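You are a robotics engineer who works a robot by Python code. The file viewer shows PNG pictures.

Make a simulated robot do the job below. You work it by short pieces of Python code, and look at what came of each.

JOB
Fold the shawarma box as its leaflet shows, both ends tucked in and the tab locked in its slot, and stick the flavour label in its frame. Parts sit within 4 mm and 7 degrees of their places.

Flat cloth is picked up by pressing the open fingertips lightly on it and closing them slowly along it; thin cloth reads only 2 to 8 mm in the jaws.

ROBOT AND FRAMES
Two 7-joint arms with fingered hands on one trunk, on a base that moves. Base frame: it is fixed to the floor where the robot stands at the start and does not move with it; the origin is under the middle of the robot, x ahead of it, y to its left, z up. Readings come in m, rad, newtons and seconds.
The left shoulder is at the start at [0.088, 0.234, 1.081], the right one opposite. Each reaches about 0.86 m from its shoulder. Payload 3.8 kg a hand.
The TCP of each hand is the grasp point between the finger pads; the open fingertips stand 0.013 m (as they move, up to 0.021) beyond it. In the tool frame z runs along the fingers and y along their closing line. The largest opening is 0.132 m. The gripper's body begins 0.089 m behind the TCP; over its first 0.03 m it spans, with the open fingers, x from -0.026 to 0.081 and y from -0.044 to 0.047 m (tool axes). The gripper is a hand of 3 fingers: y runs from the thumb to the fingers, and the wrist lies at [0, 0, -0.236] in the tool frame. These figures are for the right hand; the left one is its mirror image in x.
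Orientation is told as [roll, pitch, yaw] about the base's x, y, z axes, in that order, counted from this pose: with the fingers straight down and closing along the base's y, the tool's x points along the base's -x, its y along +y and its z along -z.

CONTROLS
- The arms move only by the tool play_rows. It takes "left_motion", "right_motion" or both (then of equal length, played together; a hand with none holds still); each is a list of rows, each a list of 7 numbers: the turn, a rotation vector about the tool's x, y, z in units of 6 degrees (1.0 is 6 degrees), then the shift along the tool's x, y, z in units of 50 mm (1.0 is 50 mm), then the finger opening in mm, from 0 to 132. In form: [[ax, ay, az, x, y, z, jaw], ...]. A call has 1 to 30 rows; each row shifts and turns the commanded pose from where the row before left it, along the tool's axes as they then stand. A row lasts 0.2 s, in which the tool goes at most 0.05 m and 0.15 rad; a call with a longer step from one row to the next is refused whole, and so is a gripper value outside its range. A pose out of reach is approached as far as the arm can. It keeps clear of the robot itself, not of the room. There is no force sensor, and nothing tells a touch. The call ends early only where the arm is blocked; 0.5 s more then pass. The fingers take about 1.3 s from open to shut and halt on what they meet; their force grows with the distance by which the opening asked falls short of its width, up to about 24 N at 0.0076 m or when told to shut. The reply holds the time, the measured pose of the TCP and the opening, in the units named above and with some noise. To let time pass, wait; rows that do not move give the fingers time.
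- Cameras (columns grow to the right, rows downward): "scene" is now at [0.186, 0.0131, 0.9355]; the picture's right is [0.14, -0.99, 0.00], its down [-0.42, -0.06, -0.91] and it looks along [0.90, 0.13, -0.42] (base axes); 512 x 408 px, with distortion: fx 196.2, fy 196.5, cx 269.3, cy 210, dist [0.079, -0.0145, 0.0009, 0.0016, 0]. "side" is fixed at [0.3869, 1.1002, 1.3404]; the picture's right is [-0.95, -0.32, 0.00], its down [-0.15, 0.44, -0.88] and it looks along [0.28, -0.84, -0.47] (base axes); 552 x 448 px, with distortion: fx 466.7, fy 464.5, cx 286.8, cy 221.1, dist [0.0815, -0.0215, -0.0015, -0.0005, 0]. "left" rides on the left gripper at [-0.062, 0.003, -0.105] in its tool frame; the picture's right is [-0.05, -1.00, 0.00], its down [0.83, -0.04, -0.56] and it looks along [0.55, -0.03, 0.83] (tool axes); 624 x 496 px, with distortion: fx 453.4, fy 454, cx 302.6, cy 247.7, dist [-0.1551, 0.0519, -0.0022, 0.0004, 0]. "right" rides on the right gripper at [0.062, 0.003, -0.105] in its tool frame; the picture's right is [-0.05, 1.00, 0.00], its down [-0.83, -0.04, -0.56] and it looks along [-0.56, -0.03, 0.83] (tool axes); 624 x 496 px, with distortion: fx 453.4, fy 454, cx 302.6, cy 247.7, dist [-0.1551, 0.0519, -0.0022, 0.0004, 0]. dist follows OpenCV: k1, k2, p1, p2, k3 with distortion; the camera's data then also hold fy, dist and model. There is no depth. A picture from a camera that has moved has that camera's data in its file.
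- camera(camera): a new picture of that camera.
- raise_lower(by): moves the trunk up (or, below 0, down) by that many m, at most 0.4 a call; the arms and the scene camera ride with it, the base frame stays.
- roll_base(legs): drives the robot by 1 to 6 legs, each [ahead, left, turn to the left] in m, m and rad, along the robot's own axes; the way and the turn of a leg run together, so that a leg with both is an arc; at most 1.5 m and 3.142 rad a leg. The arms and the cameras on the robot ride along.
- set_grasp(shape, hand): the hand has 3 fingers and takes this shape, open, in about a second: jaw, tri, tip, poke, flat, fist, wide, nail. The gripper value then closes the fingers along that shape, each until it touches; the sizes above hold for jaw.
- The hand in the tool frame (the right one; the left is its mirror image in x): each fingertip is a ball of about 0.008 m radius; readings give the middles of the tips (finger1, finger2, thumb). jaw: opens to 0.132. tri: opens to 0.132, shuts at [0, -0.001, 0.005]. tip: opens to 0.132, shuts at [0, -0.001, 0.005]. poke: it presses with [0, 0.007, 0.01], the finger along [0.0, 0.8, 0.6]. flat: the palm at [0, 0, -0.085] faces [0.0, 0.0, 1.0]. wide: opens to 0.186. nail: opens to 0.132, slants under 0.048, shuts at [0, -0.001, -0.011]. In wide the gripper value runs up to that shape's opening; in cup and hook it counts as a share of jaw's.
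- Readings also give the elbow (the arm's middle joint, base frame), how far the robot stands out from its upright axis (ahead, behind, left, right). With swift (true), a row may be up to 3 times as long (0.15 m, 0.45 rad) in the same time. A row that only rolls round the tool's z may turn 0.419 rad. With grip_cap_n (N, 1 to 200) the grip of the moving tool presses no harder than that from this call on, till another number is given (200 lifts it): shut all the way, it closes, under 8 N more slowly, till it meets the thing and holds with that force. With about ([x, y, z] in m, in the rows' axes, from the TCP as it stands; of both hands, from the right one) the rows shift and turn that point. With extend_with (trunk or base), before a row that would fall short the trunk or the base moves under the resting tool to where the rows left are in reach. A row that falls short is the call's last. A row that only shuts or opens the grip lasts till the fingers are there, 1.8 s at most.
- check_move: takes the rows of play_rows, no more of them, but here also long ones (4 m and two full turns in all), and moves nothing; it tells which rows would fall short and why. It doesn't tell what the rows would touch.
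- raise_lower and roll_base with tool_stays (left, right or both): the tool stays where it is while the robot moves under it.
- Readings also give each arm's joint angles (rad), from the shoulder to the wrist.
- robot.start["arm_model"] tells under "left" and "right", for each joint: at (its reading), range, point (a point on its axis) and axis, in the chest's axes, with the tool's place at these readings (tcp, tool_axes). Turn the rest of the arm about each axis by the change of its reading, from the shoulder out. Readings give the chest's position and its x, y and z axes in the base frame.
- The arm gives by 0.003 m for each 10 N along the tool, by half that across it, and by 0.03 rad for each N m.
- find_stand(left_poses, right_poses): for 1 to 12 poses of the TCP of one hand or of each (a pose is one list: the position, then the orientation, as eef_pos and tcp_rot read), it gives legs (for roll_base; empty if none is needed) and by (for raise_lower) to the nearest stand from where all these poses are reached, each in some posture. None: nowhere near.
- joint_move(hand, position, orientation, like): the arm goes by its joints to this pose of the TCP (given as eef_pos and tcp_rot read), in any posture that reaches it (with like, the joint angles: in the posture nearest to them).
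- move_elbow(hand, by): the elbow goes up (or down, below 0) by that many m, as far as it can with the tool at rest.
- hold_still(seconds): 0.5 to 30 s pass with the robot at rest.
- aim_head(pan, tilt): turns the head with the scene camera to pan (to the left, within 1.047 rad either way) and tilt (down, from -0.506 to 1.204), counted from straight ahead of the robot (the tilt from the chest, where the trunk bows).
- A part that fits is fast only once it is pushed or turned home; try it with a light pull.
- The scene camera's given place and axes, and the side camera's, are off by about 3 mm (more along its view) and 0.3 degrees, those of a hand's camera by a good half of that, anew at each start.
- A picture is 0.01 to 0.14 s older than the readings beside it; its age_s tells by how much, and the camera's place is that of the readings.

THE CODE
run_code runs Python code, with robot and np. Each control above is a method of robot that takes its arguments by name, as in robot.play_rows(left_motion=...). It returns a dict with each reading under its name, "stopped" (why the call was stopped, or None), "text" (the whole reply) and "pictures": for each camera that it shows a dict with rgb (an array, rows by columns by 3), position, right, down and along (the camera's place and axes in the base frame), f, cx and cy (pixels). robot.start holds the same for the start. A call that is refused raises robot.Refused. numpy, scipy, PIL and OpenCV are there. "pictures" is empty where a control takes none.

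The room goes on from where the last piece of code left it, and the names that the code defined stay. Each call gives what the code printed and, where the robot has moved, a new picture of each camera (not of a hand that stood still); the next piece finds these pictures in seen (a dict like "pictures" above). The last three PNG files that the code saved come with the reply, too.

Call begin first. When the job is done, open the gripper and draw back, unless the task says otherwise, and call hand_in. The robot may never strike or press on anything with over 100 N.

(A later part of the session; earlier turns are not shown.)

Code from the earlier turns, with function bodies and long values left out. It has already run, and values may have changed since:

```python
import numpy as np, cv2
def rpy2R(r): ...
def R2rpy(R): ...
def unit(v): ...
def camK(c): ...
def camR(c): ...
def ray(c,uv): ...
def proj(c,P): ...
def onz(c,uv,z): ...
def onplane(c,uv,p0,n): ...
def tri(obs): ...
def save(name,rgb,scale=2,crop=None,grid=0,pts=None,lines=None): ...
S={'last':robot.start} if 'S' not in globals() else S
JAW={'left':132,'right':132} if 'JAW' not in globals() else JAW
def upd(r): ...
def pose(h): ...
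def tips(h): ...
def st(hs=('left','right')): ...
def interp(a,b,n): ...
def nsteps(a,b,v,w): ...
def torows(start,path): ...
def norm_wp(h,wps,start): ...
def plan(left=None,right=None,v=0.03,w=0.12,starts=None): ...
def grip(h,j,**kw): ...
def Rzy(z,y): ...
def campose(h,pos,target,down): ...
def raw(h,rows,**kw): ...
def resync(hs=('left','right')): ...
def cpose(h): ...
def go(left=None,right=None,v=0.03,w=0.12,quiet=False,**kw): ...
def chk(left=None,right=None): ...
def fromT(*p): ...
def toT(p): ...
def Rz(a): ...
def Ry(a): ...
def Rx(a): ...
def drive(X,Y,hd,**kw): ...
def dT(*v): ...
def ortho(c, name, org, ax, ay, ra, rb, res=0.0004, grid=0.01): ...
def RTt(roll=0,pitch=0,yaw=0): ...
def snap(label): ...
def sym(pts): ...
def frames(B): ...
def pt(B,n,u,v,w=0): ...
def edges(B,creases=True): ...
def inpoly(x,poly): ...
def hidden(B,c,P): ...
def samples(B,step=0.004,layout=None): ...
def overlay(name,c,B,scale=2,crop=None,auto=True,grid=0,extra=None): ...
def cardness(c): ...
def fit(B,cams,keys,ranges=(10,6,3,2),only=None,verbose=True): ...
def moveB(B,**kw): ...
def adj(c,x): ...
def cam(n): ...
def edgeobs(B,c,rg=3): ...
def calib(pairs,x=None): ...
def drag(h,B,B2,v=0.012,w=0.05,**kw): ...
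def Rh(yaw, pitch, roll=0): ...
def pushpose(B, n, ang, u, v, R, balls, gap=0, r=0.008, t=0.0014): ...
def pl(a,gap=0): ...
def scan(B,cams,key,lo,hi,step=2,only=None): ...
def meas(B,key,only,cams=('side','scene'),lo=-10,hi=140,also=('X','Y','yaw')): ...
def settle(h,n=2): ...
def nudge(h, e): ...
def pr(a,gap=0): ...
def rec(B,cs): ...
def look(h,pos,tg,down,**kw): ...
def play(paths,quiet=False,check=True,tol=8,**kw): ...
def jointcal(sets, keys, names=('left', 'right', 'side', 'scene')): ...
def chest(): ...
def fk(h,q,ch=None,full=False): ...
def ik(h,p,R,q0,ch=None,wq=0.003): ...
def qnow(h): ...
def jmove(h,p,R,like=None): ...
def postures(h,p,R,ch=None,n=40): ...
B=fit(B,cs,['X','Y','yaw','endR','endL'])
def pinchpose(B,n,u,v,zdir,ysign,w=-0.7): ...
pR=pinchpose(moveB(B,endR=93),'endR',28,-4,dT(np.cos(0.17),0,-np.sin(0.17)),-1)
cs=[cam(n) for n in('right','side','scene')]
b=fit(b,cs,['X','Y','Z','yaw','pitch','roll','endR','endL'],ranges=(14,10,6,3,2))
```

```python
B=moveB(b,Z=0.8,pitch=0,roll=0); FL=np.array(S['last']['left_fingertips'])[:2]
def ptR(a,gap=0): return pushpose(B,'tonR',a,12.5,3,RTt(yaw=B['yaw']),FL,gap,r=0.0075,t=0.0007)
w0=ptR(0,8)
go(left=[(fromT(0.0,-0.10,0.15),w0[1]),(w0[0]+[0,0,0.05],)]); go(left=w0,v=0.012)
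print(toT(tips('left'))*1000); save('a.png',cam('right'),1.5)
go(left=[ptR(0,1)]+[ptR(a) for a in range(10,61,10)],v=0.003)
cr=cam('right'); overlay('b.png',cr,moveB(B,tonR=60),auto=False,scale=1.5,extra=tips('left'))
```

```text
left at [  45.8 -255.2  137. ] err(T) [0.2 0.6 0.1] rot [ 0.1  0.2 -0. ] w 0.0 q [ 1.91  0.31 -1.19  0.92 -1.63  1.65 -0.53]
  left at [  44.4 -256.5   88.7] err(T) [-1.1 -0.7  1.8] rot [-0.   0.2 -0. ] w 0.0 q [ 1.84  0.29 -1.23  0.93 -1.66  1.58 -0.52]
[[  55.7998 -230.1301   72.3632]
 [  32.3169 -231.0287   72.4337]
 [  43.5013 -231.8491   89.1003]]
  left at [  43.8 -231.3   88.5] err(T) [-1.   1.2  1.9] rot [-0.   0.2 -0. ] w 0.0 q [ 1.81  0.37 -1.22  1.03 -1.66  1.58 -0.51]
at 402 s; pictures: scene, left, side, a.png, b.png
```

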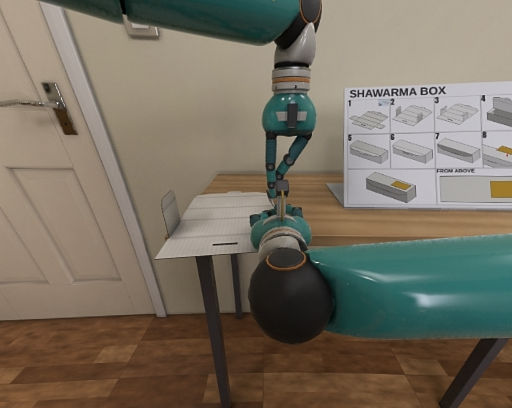

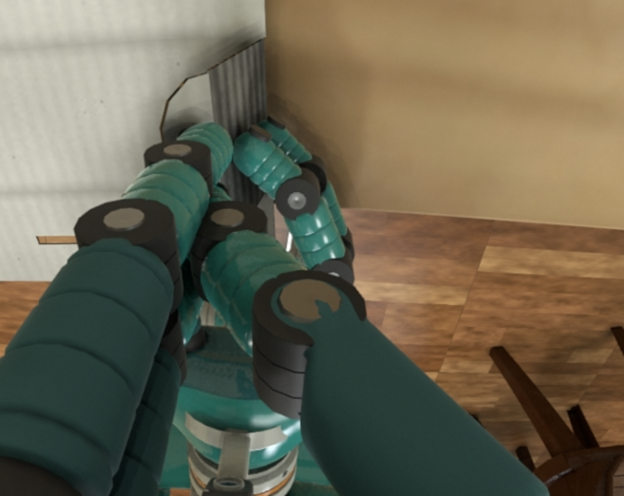

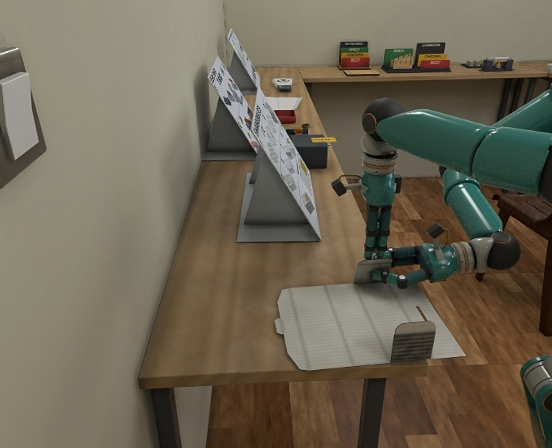

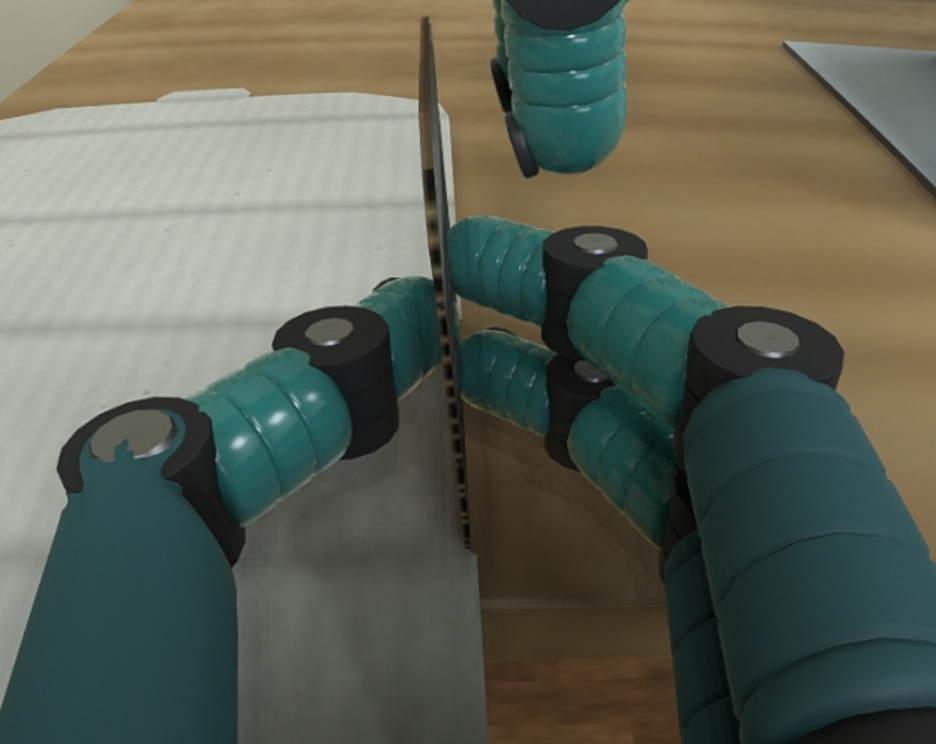

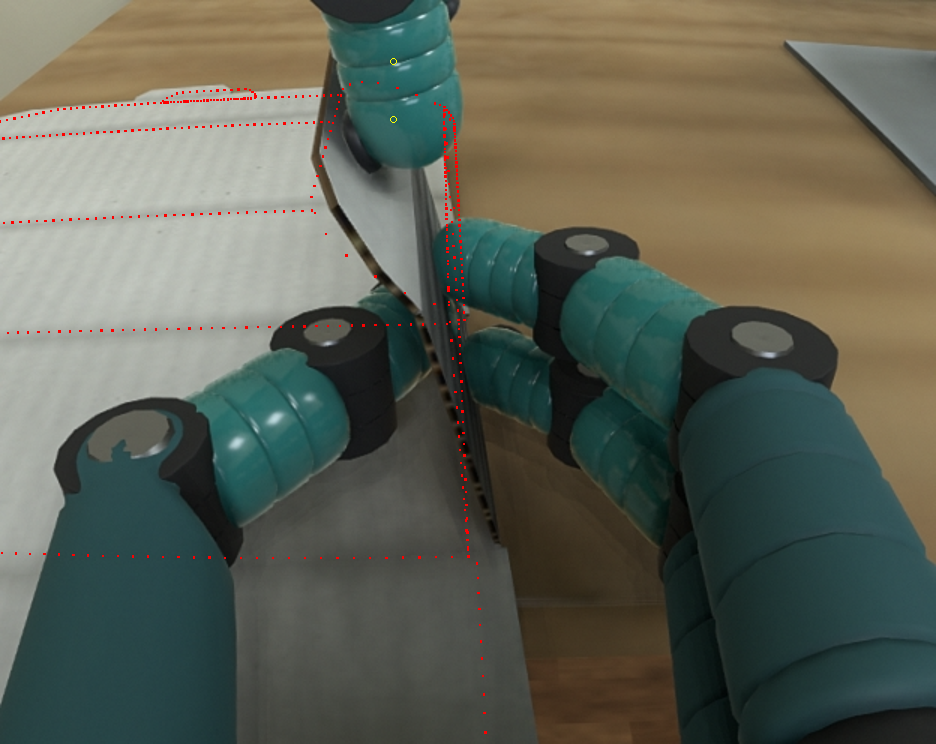

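```python
grip('right',0,grip_cap_n=20); robot.hold_still(seconds=0.5)
cs=[cam(n) for n in('right','side','left')]
b=fit(moveB(B,yaw=5,X=33,Y=-113,endR=99,tonR=38),cs,['X','Y','yaw','endR','tonR','endL'],ranges=(14,10,6,3,2)); overlay('a.png',cs[0],b,auto=False,scale=1.5,extra=tips('left')); overlay('b.png',cs[1],b)
```

```text
{'X': 31.6, 'Y': -114.7, 'yaw': 6.0, 'endR': 100.9, 'tonR': 35.7, 'endL': 90.1} n 569 med 0.34
at 403 s; pictures: scene, side, a.png, b.png
```

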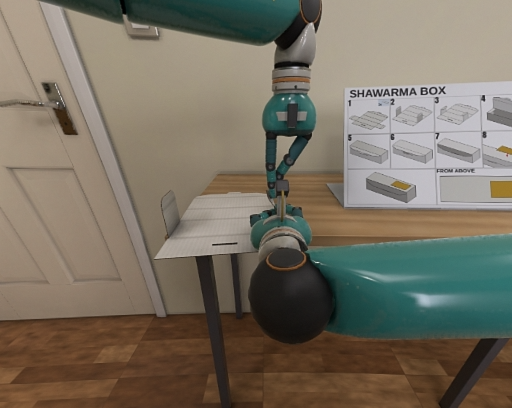

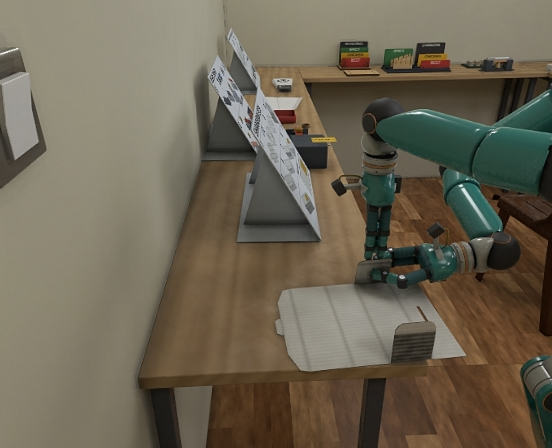

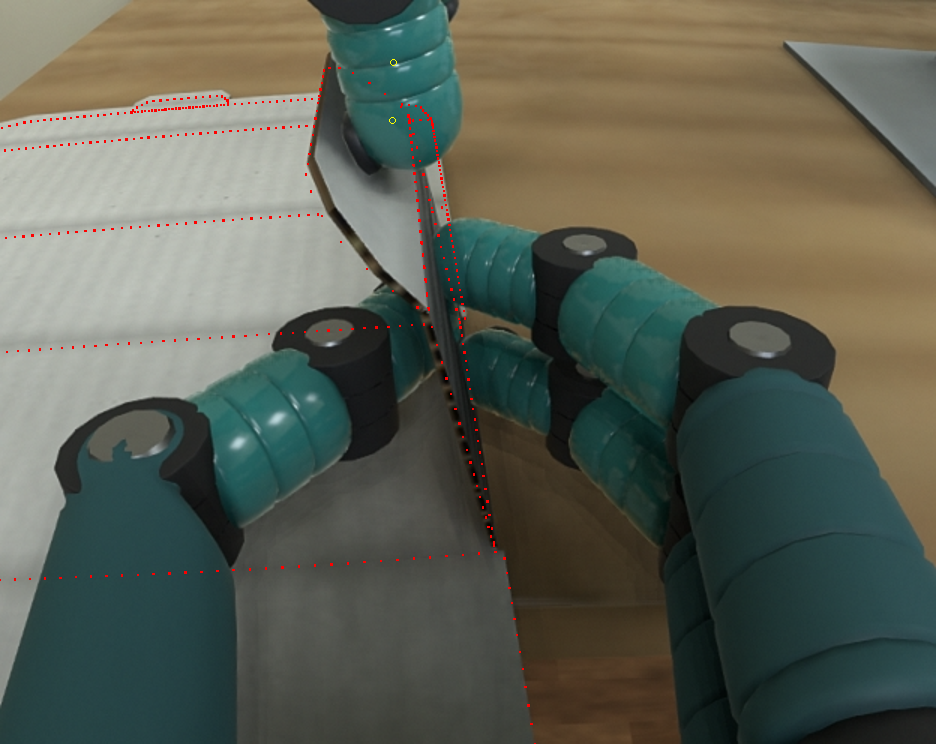

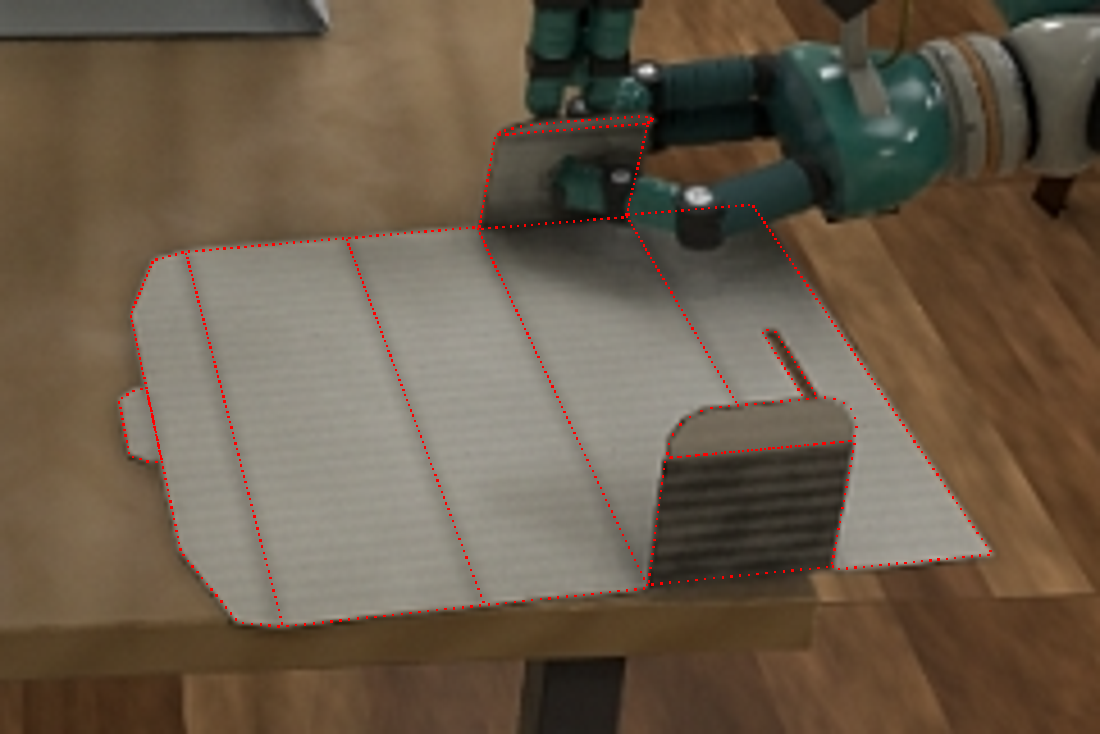

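```python
B=b
def ptR(a,gap=0,v=-5): return pushpose(B,'tonR',a,12.5,v,RTt(yaw=3),FL,gap,r=0.0075,t=0.0007)
print(toT(cpose('left')[0]),[toT(ptR(a)[0]) for a in (45,60,90,115)])
go(left=[ptR(55,v=0),ptR(65,v=-2),ptR(75,v=-4),ptR(85),ptR(95)],v=0.003)
cs=[cam(n) for n in('right','side','left')]
b=fit(moveB(B,tonR=88),cs,['X','Y','yaw','endR','tonR'],ranges=(14,10,6,3,2)); overlay('a.png',cs[0],b,auto=False,scale=1.5,extra=tips('left'))
```

```text
[ 0.0448 -0.2325  0.0866] [array([ 0.0369, -0.2302,  0.0865]), array([ 0.0366, -0.2268,  0.0845]), array([ 0.0361, -0.2222,  0.0783]), array([ 0.0359, -0.221 ,  0.072 ])]
  left at [  33.9 -221.7   77.4] err(T) [-2.1  0.   0.3] rot [-0.   0.1 -0.2] w 0.0 q [ 1.78  0.42 -1.23  1.13 -1.67  1.57 -0.45]
{'X': 28.7, 'Y': -113.9, 'yaw': 6.8, 'endR': 98.6, 'tonR': 90.6} n 586 med 0.34
at 405 s; pictures: scene, left, side, a.png
```

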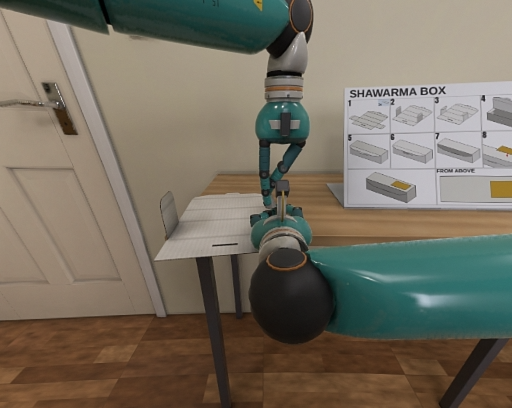

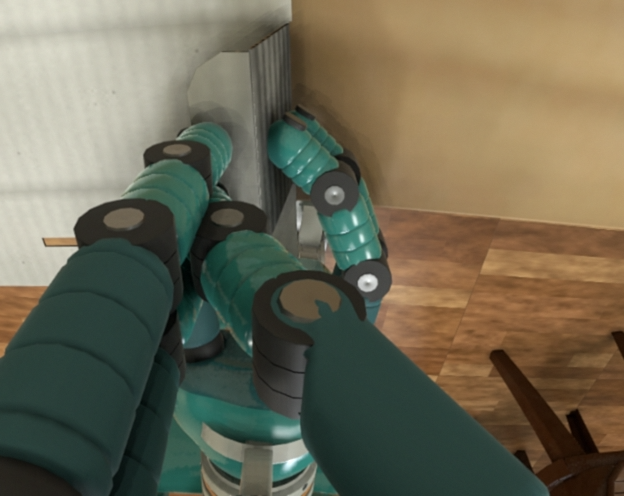

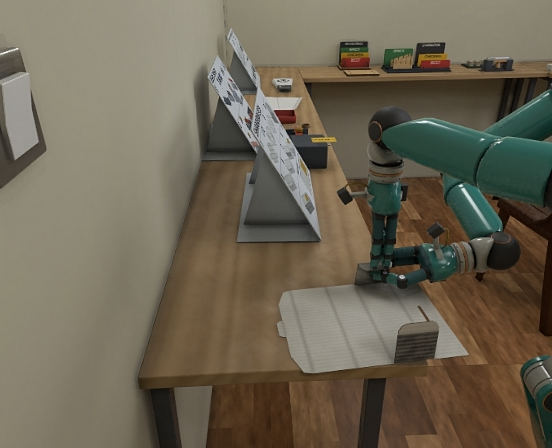

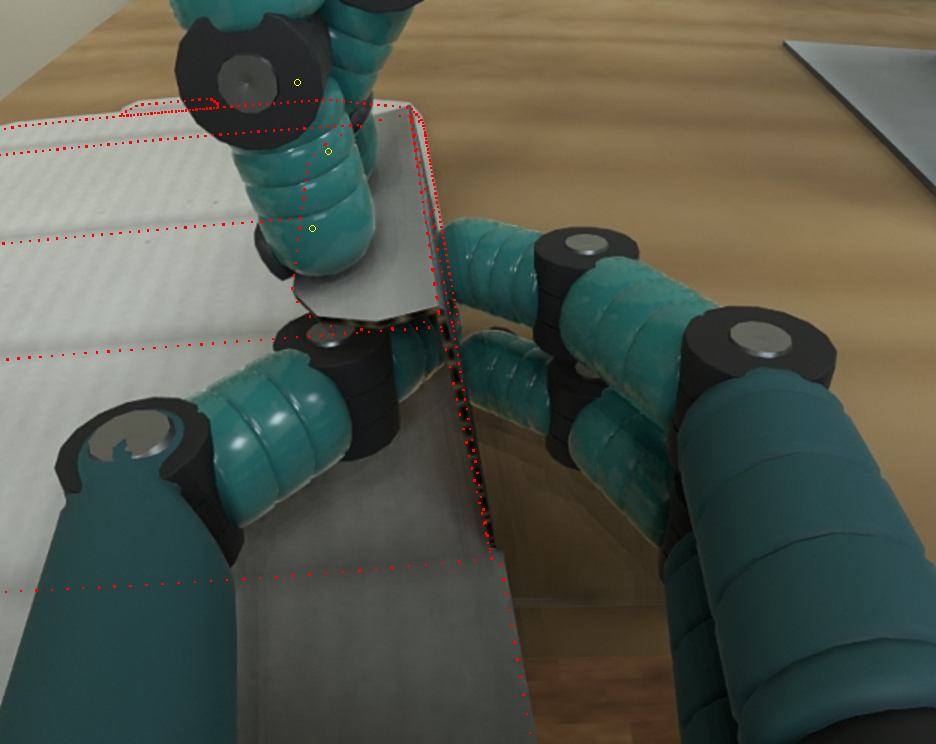

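```python
B=b
go(left=[ptR(100),ptR(110),ptR(118)],v=0.003)
cs=[cam(n) for n in('right','side','left')]
b=fit(moveB(B,tonR=115),cs,['X','Y','yaw','endR','tonR'],ranges=(14,10,6,3,2)); overlay('a.png',cs[0],b,auto=False,scale=2.5,crop=(100,30,450,400))
```

```text
left at [  33.5 -221.6   72.9] err(T) [-0.8  0.7  0.6] rot [-0.   0.1 -0.2] w 0.0 q [ 1.77  0.42 -1.24  1.13 -1.68  1.56 -0.45]
{'X': 28.6, 'Y': -113.6, 'yaw': 8.0, 'endR': 97.3, 'tonR': 110.9} n 608 med 0.4
at 406 s; pictures: scene, left, side, a.png
```

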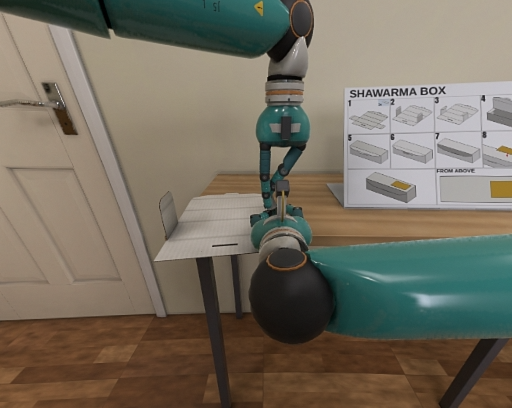

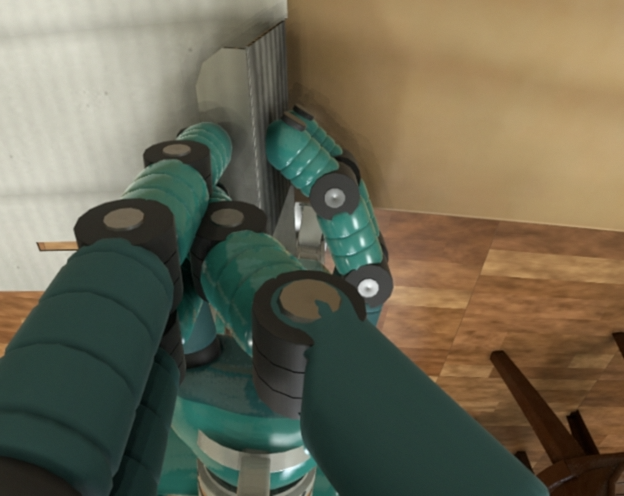

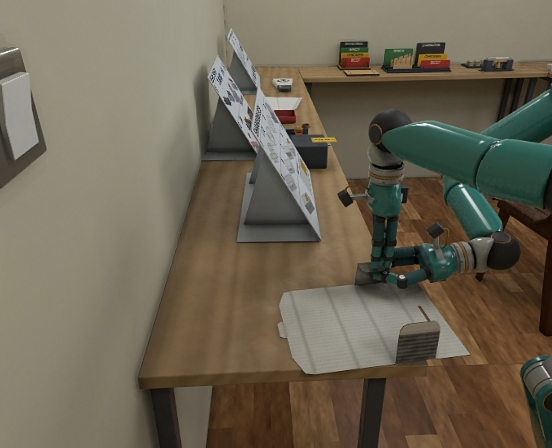

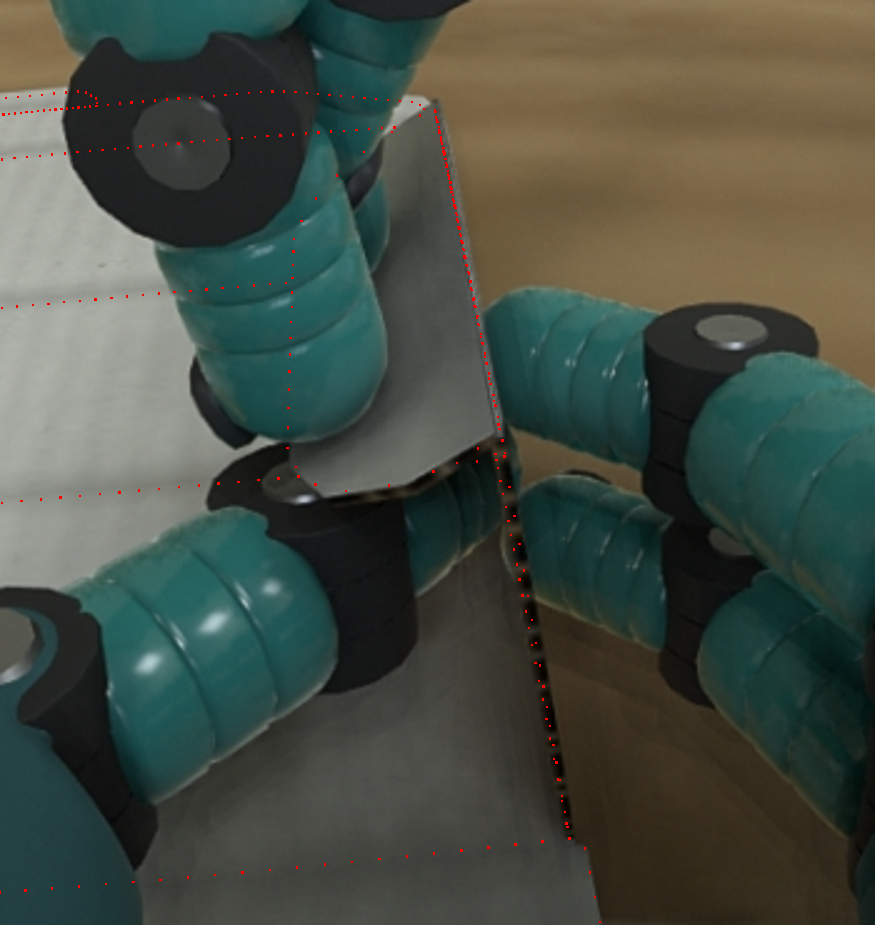

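```python
grip('right',0,grip_cap_n=12)
go(left=[ptR(125)],v=0.003)
cs=[cam(n) for n in('right','side','left')]
b=fit(moveB(b,tonR=117),cs,['X','Y','yaw','endR','tonR'],ranges=(10,6,3,2))
robot.hold_still(seconds=15)
p,R=cpose('left'); go(left=[(p+[0,0,0.02],)],v=0.005); go(left=[(p+[0,0,0.06],)])
cs=[cam(n) for n in('right','side','left')]
b=fit(moveB(b,tonR=90),cs,['X','Y','yaw','endR','tonR'],ranges=(14,10,6,3,2)); overlay('a.png',cs[0],b,auto=False,scale=2.5,crop=(100,30,450,400))
```

```text
left at [  32.4 -221.    69.2] err(T) [-2.   1.5 -1.2] rot [-0.   0.1 -0.2] w 0.0 q [ 1.77  0.41 -1.24  1.13 -1.68  1.56 -0.45]
{'X': 28.8, 'Y': -112.8, 'yaw': 7.9, 'endR': 94.9, 'tonR': 112.6} n 576 med 0.33
  left at [  31.9 -223.3   89.4] err(T) [-2.5 -0.9 -1. ] rot [-0.   0.1 -0.2] w 0.0 q [ 1.8   0.42 -1.22  1.14 -1.66  1.59 -0.44]
  left at [  31.  -222.4  132.5] err(T) [-3.4  0.   2.1] rot [-0.1  0.1 -0.2] w 0.0 q [ 1.86  0.44 -1.19  1.15 -1.62  1.65 -0.44]
{'X': 29.5, 'Y': -111.7, 'yaw': 7.3, 'endR': 95.8, 'tonR': 88.1} n 605 med 0.39
at 424 s; pictures: scene, left, side, a.png
```

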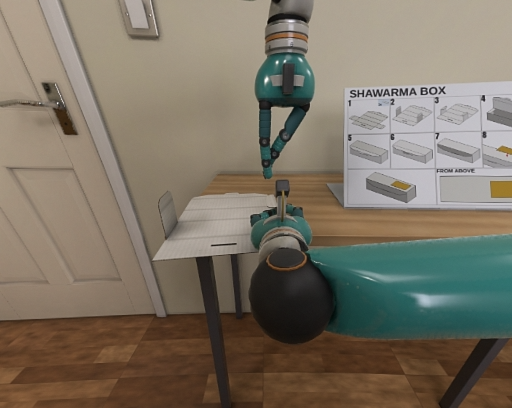

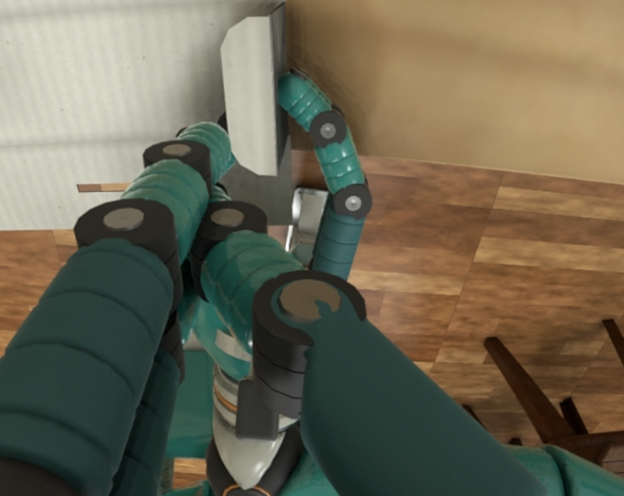

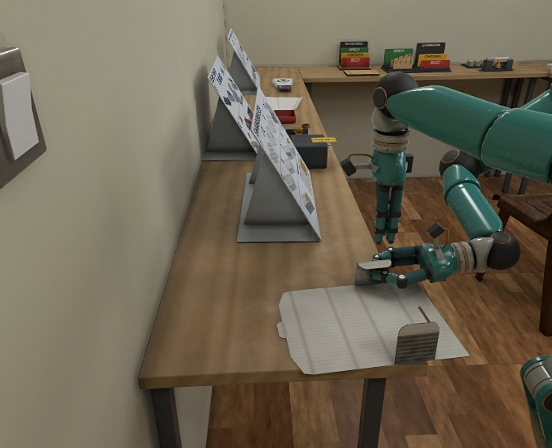

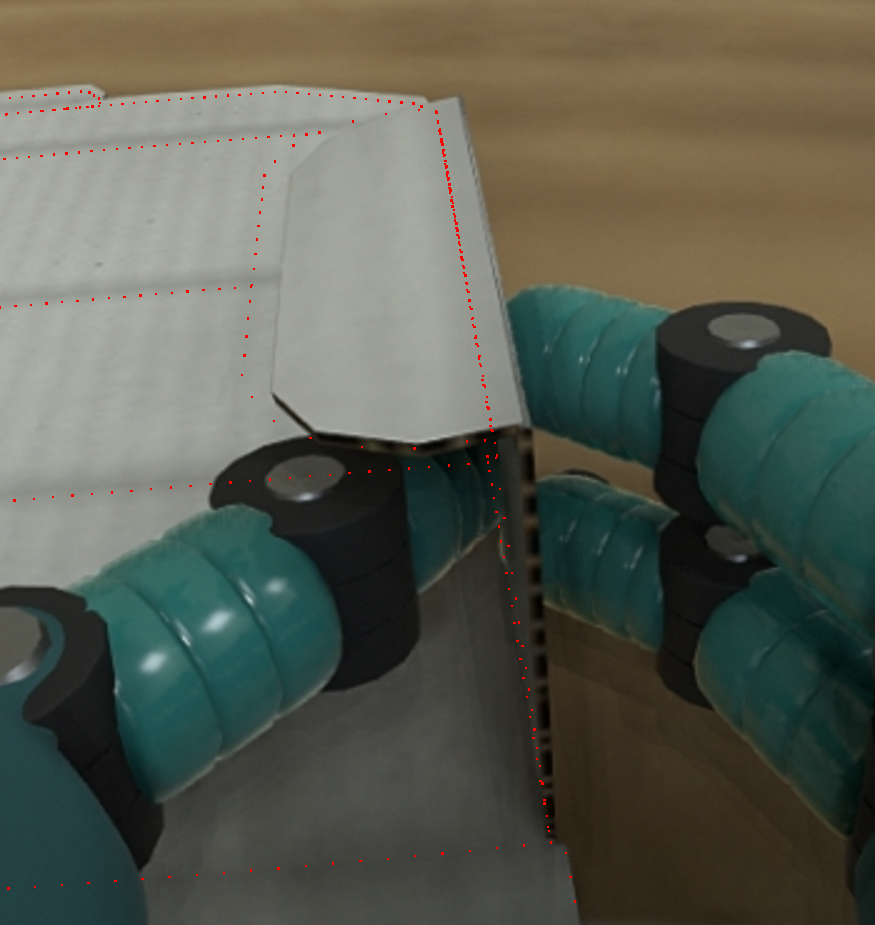

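```python
grip('right',30); p,R=cpose('right'); go(right=(p-0.09*R[:,2],),v=0.012)
cs=[cam(n) for n in('right','side','left','scene')]
b=fit(moveB(b,endR=93,tonR=90),cs[:3],['X','Y','yaw','endR','tonR','endL'],ranges=(14,10,6,3,2)); overlay('a.png',cs[0],b,auto=False,scale=3,crop=(150,0,450,300)); overlay('b.png',cs[2],b,auto=False,scale=2,crop=(100,0,500,350))
```

```text
right at [ -57.  -216.3   45.3] err(T) [-2.1 -0.7  0.7] rot [ 0.3 -0.1  0.1] w 0.03 q [ 0.91  0.46 -1.35  2.04  2.37  1.69 -0.12]
{'X': 29.2, 'Y': -110.3, 'yaw': 7.1, 'endR': 93.4, 'tonR': 95.5, 'endL': 91.6} n 918 med 0.47
at 428 s; pictures: scene, right, side, a.png, b.png
```

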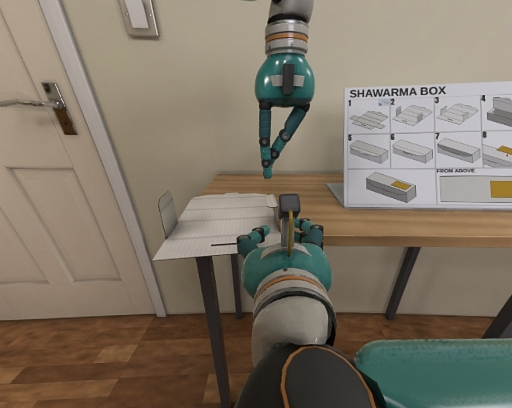

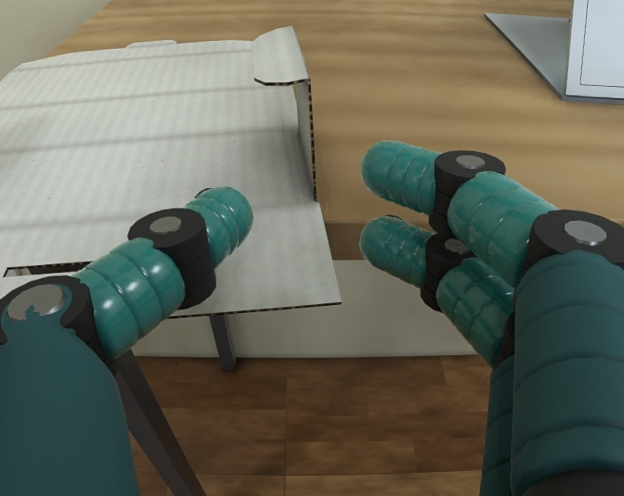

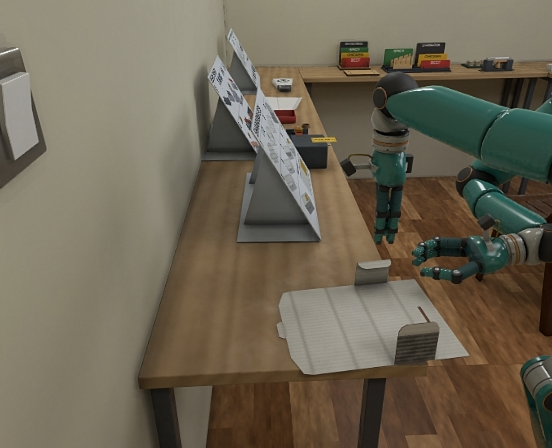

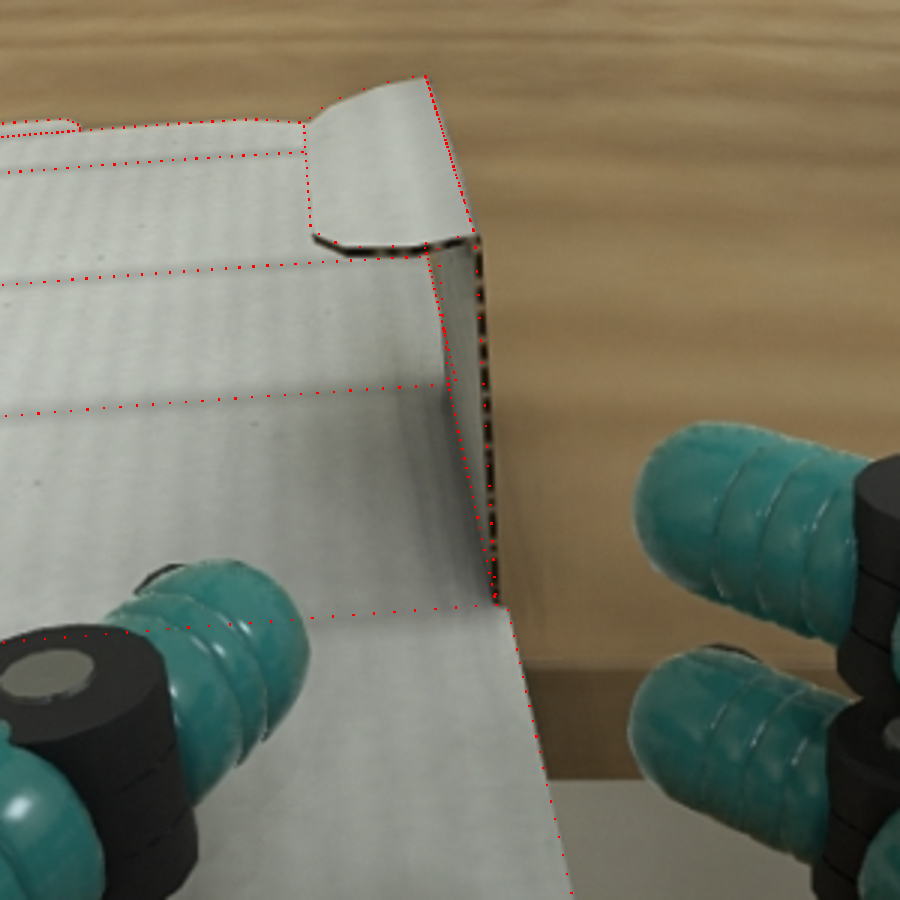

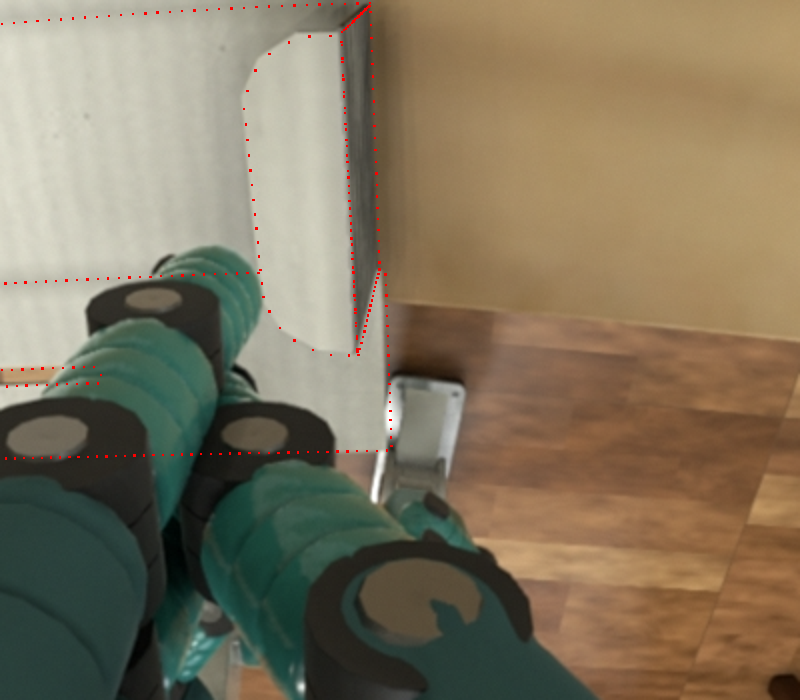

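```python
B=b; FL=np.array(S['last']['left_fingertips'])[:2]
def holdflat(B,x,y,h,R=None,balls=None):
    R=RTt(yaw=B['yaw']) if R is None else R; m=(FL if balls is None else balls).mean(0)
    return (pt(B,'base',x,y,h)-R@m,R)
go(left=[holdflat(B,8,0,120),holdflat(B,8,0,18)]); go(left=holdflat(B,8,0,6.5),v=0.003)
print(toT(tips('left'))*1000)
TH=np.array(S['last']['right_fingertips'])[2]
Rr=Rh(B['yaw'],10,180)
def thumbin(a,u=34,gap=0): return (pt(moveB(B,endR=a),'endR',u,-8,8+gap)-Rr@TH,Rr)
go(right=[(thumbin(93,gap=6)[0]-0.06*Rr[:,2],Rr),thumbin(93,gap=6)],v=0.012)
go(right=[thumbin(a) for a in (90,85,80,75,70)],v=0.004)
cs=[cam(n) for n in('right','side')]
b=fit(moveB(B,endR=72),cs,['X','Y','yaw','endR','tonR'],ranges=(14,10,6,3,2)); overlay('a.png',cs[0],b,auto=False,scale=1.5)
```

```text
left at [  38.9 -134.9   35.2] err(T) [-1.3  0.6 -0. ] rot [-0.1 -0.2 -0.1] w 0.0 q [ 1.65  0.62 -1.24  1.3  -1.71  1.5  -0.44]
  left at [  39.8 -134.8   26.5] err(T) [-0.4  0.7  2.8] rot [ 0.  -0.2 -0.1] w 0.0 q [ 1.64  0.61 -1.25  1.29 -1.72  1.49 -0.44]
[[  48.5894 -106.3546    9.2364]
 [  25.0568 -110.8517   10.8647]
 [  36.6356 -108.7269   27.1   ]]
  right at [  30.5 -225.9   36.6] err(T) [-1.  -1.5  1.9] rot [-0.  -0.3  0.1] w 0.0306 q [ 0.98  0.58 -1.25  1.9   2.51  1.34  0.01]
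  right at [  32.2 -243.5   37.5] err(T) [-1.7  0.6  1.3] rot [-0.  -0.3  0.2] w 0.0307 q [ 0.98  0.64 -1.25  1.92  2.52  1.32  0.03]
{'X': 28.8, 'Y': -111.0, 'yaw': 7.0, 'endR': 69.7, 'tonR': 96.4} n 634 med 0.27
at 434 s; pictures: scene, right, left, side, a.png
```

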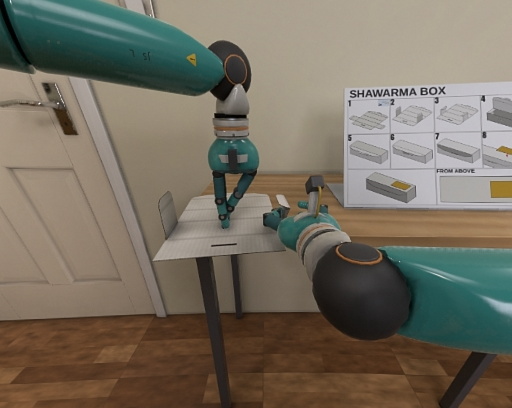

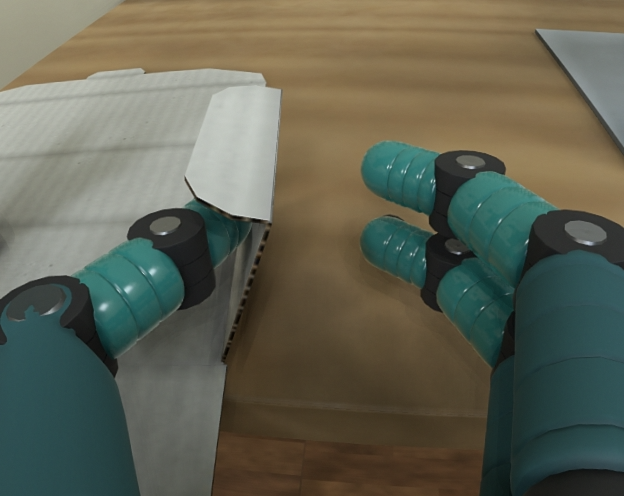

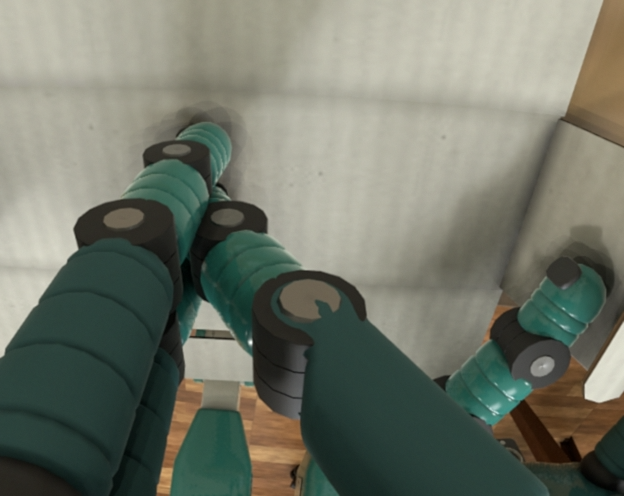

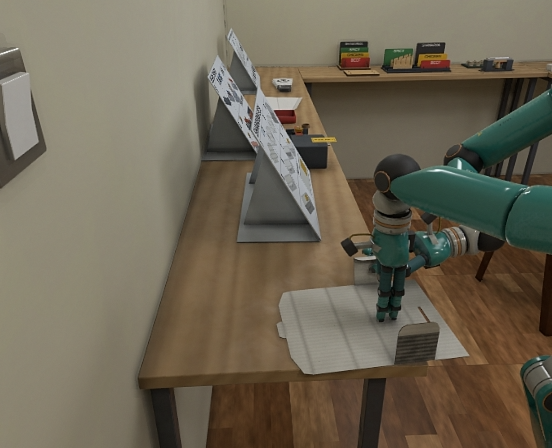

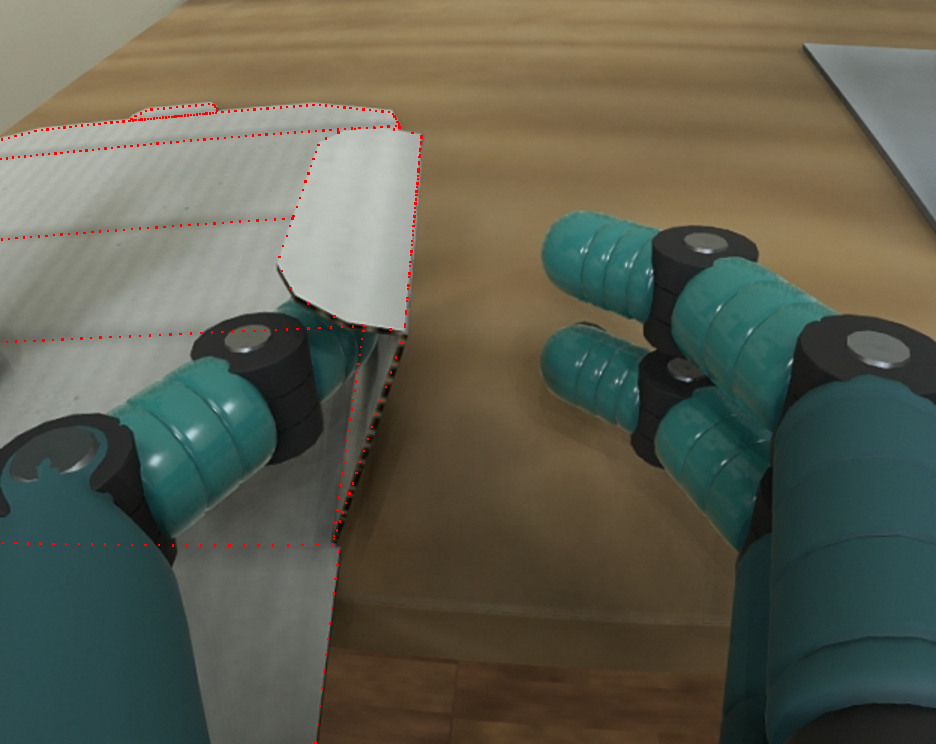

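```python
robot.hold_still(seconds=5)
go(right=[thumbin(a) for a in (80,90)]+[thumbin(93,gap=6)],v=0.006)
cs=[cam(n) for n in('right','side')]
b=fit(moveB(B,endR=90),cs,['X','Y','yaw','endR','tonR'],ranges=(14,10,6,3,2)); overlay('a.png',cs[0],b,auto=False,scale=1.5)
```

```text
right at [  31.  -224.1   35. ] err(T) [-0.5  0.4  0.3] rot [-0.1 -0.3  0.1] w 0.0307 q [ 0.98  0.58 -1.25  1.89  2.51  1.33  0.01]
{'X': 29.2, 'Y': -110.8, 'yaw': 7.2, 'endR': 85.2, 'tonR': 69.5} n 564 med 0.35
at 441 s; pictures: scene, right, side, a.png
```

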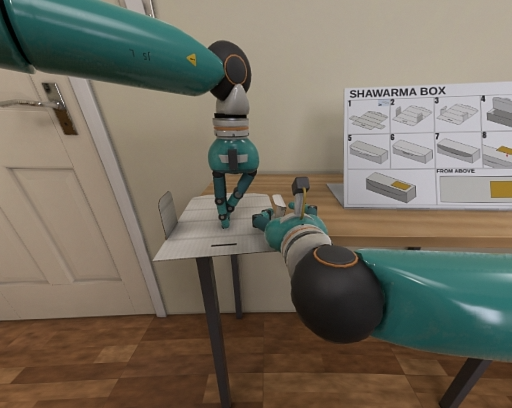

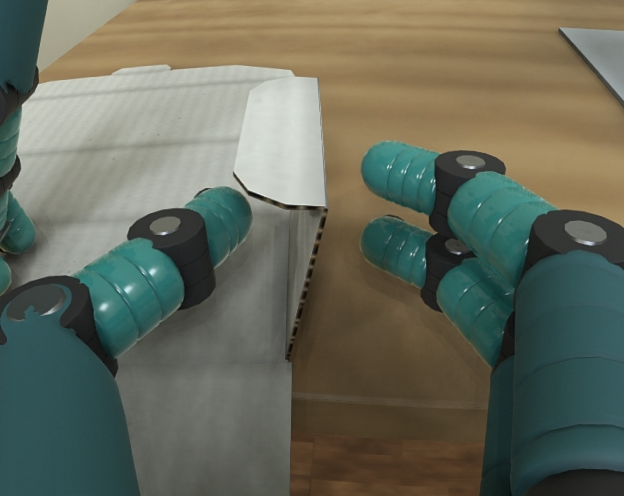

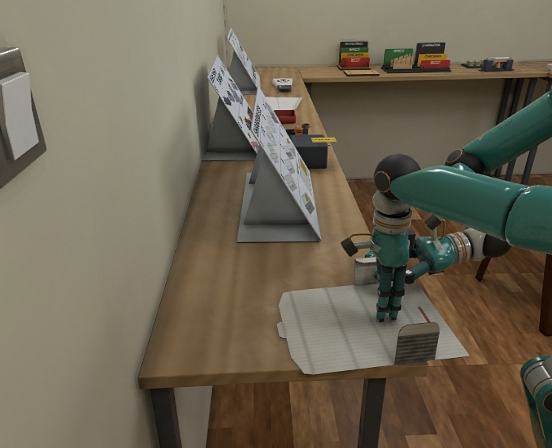

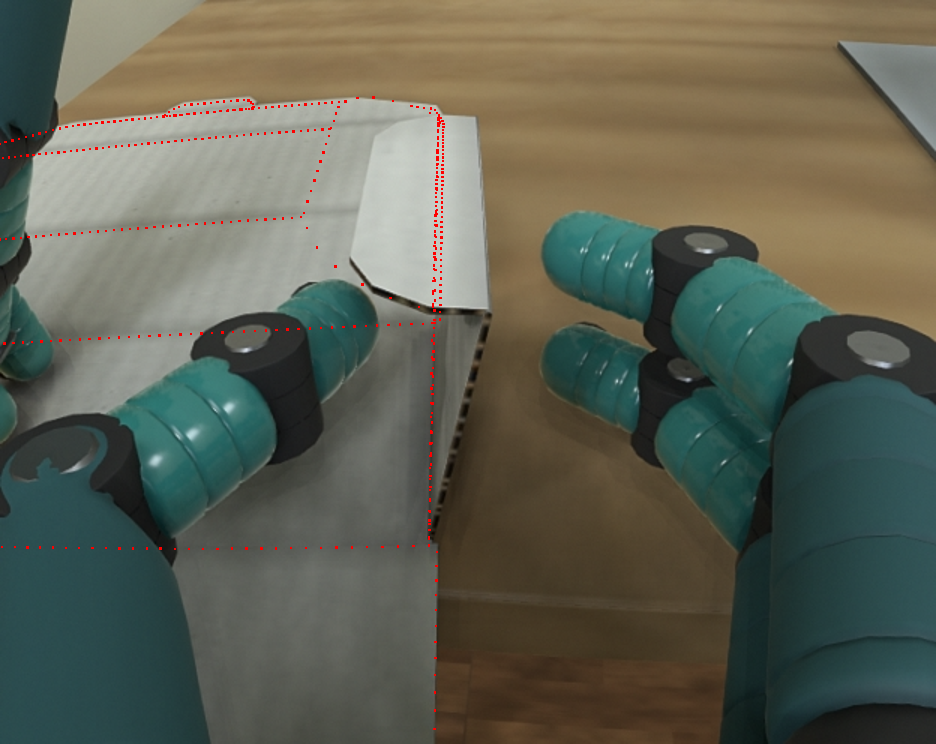

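```python
b=fit(moveB(B,endR=77,tonR=96),cs,['X','Y','yaw','endR','tonR'],ranges=(10,6,3,2)); overlay('a.png',cs[0],b,auto=False,scale=1.5)
```

```text
{'X': 29.2, 'Y': -110.9, 'yaw': 7.1, 'endR': 77.4, 'tonR': 94.0} n 605 med 0.35
at 441 s; pictures: a.png
```

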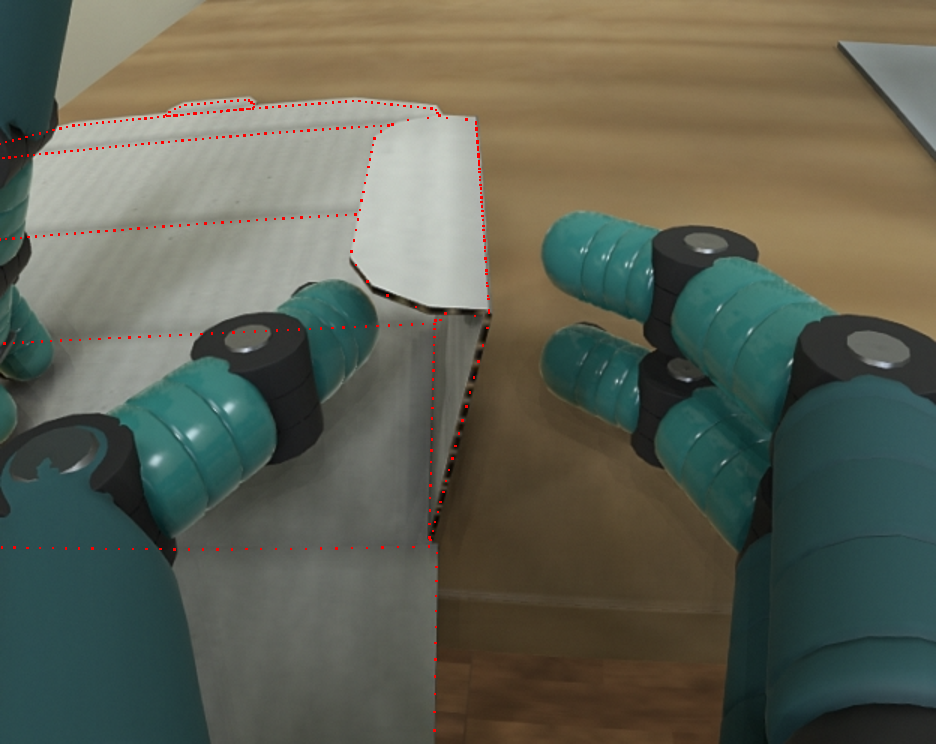

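```python
B=b
def lifter(u,a=77.4): 
    p,R=pinchpose(moveB(B,endR=a),'endR',u,-20,dT(np.cos(np.radians(B['yaw'])),np.sin(np.radians(B['yaw'])),-0.05),-1,w=2); return (p,R)
go(right=lifter(34),v=0.005); grip('right',8); print(S['last']['right_fingertips'])
go(right=lifter(43),v=0.004)
for u in (46,48,50):
    go(right=lifter(u),v=0.003)
    cr=cam('right'); b=fit(b,[cr],['endR','tonR'],ranges=(14,10,6,3,2))
    if b['tonR']<84: break
overlay('a.png',cr,b,auto=False,scale=1.5)
```

```text
right at [  18.2 -223.4   34.5] err(T) [-0.9  0.6 -0.1] rot [ 0.2 -0.1  0.1] w 0.0307 q [ 0.9   0.55 -1.25  1.85  2.28  1.3   0.3 ]
[[0.0118, 0.0107, 0.0044], [-0.0126, 0.0106, 0.005], [-0.0003, -0.0121, 0.0033]]
  right at [  19.5 -225.5   44.7] err(T) [0.1 0.5 1.3] rot [ 0.1 -0.1  0. ] w 0.0084 q [ 0.91  0.56 -1.24  1.87  2.3   1.3   0.27]
  right at [  20.7 -226.3   46. ] err(T) [ 1.2  0.3 -0.3] rot [ 0.1 -0.1  0.1] w 0.0084 q [ 0.91  0.57 -1.24  1.88  2.31  1.3   0.27]
{'endR': 77.6, 'tonR': 87.1} n 163 med 0.75
  right at [  19.9 -227.2   48.5] err(T) [ 0.4 -0.1  0.2] rot [ 0.1 -0.1  0. ] w 0.0084 q [ 0.91  0.57 -1.23  1.89  2.31  1.3   0.26]
{'endR': 78.1, 'tonR': 76.9} n 131 med 0.6
at 445 s; pictures: scene, right, side, a.png
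```

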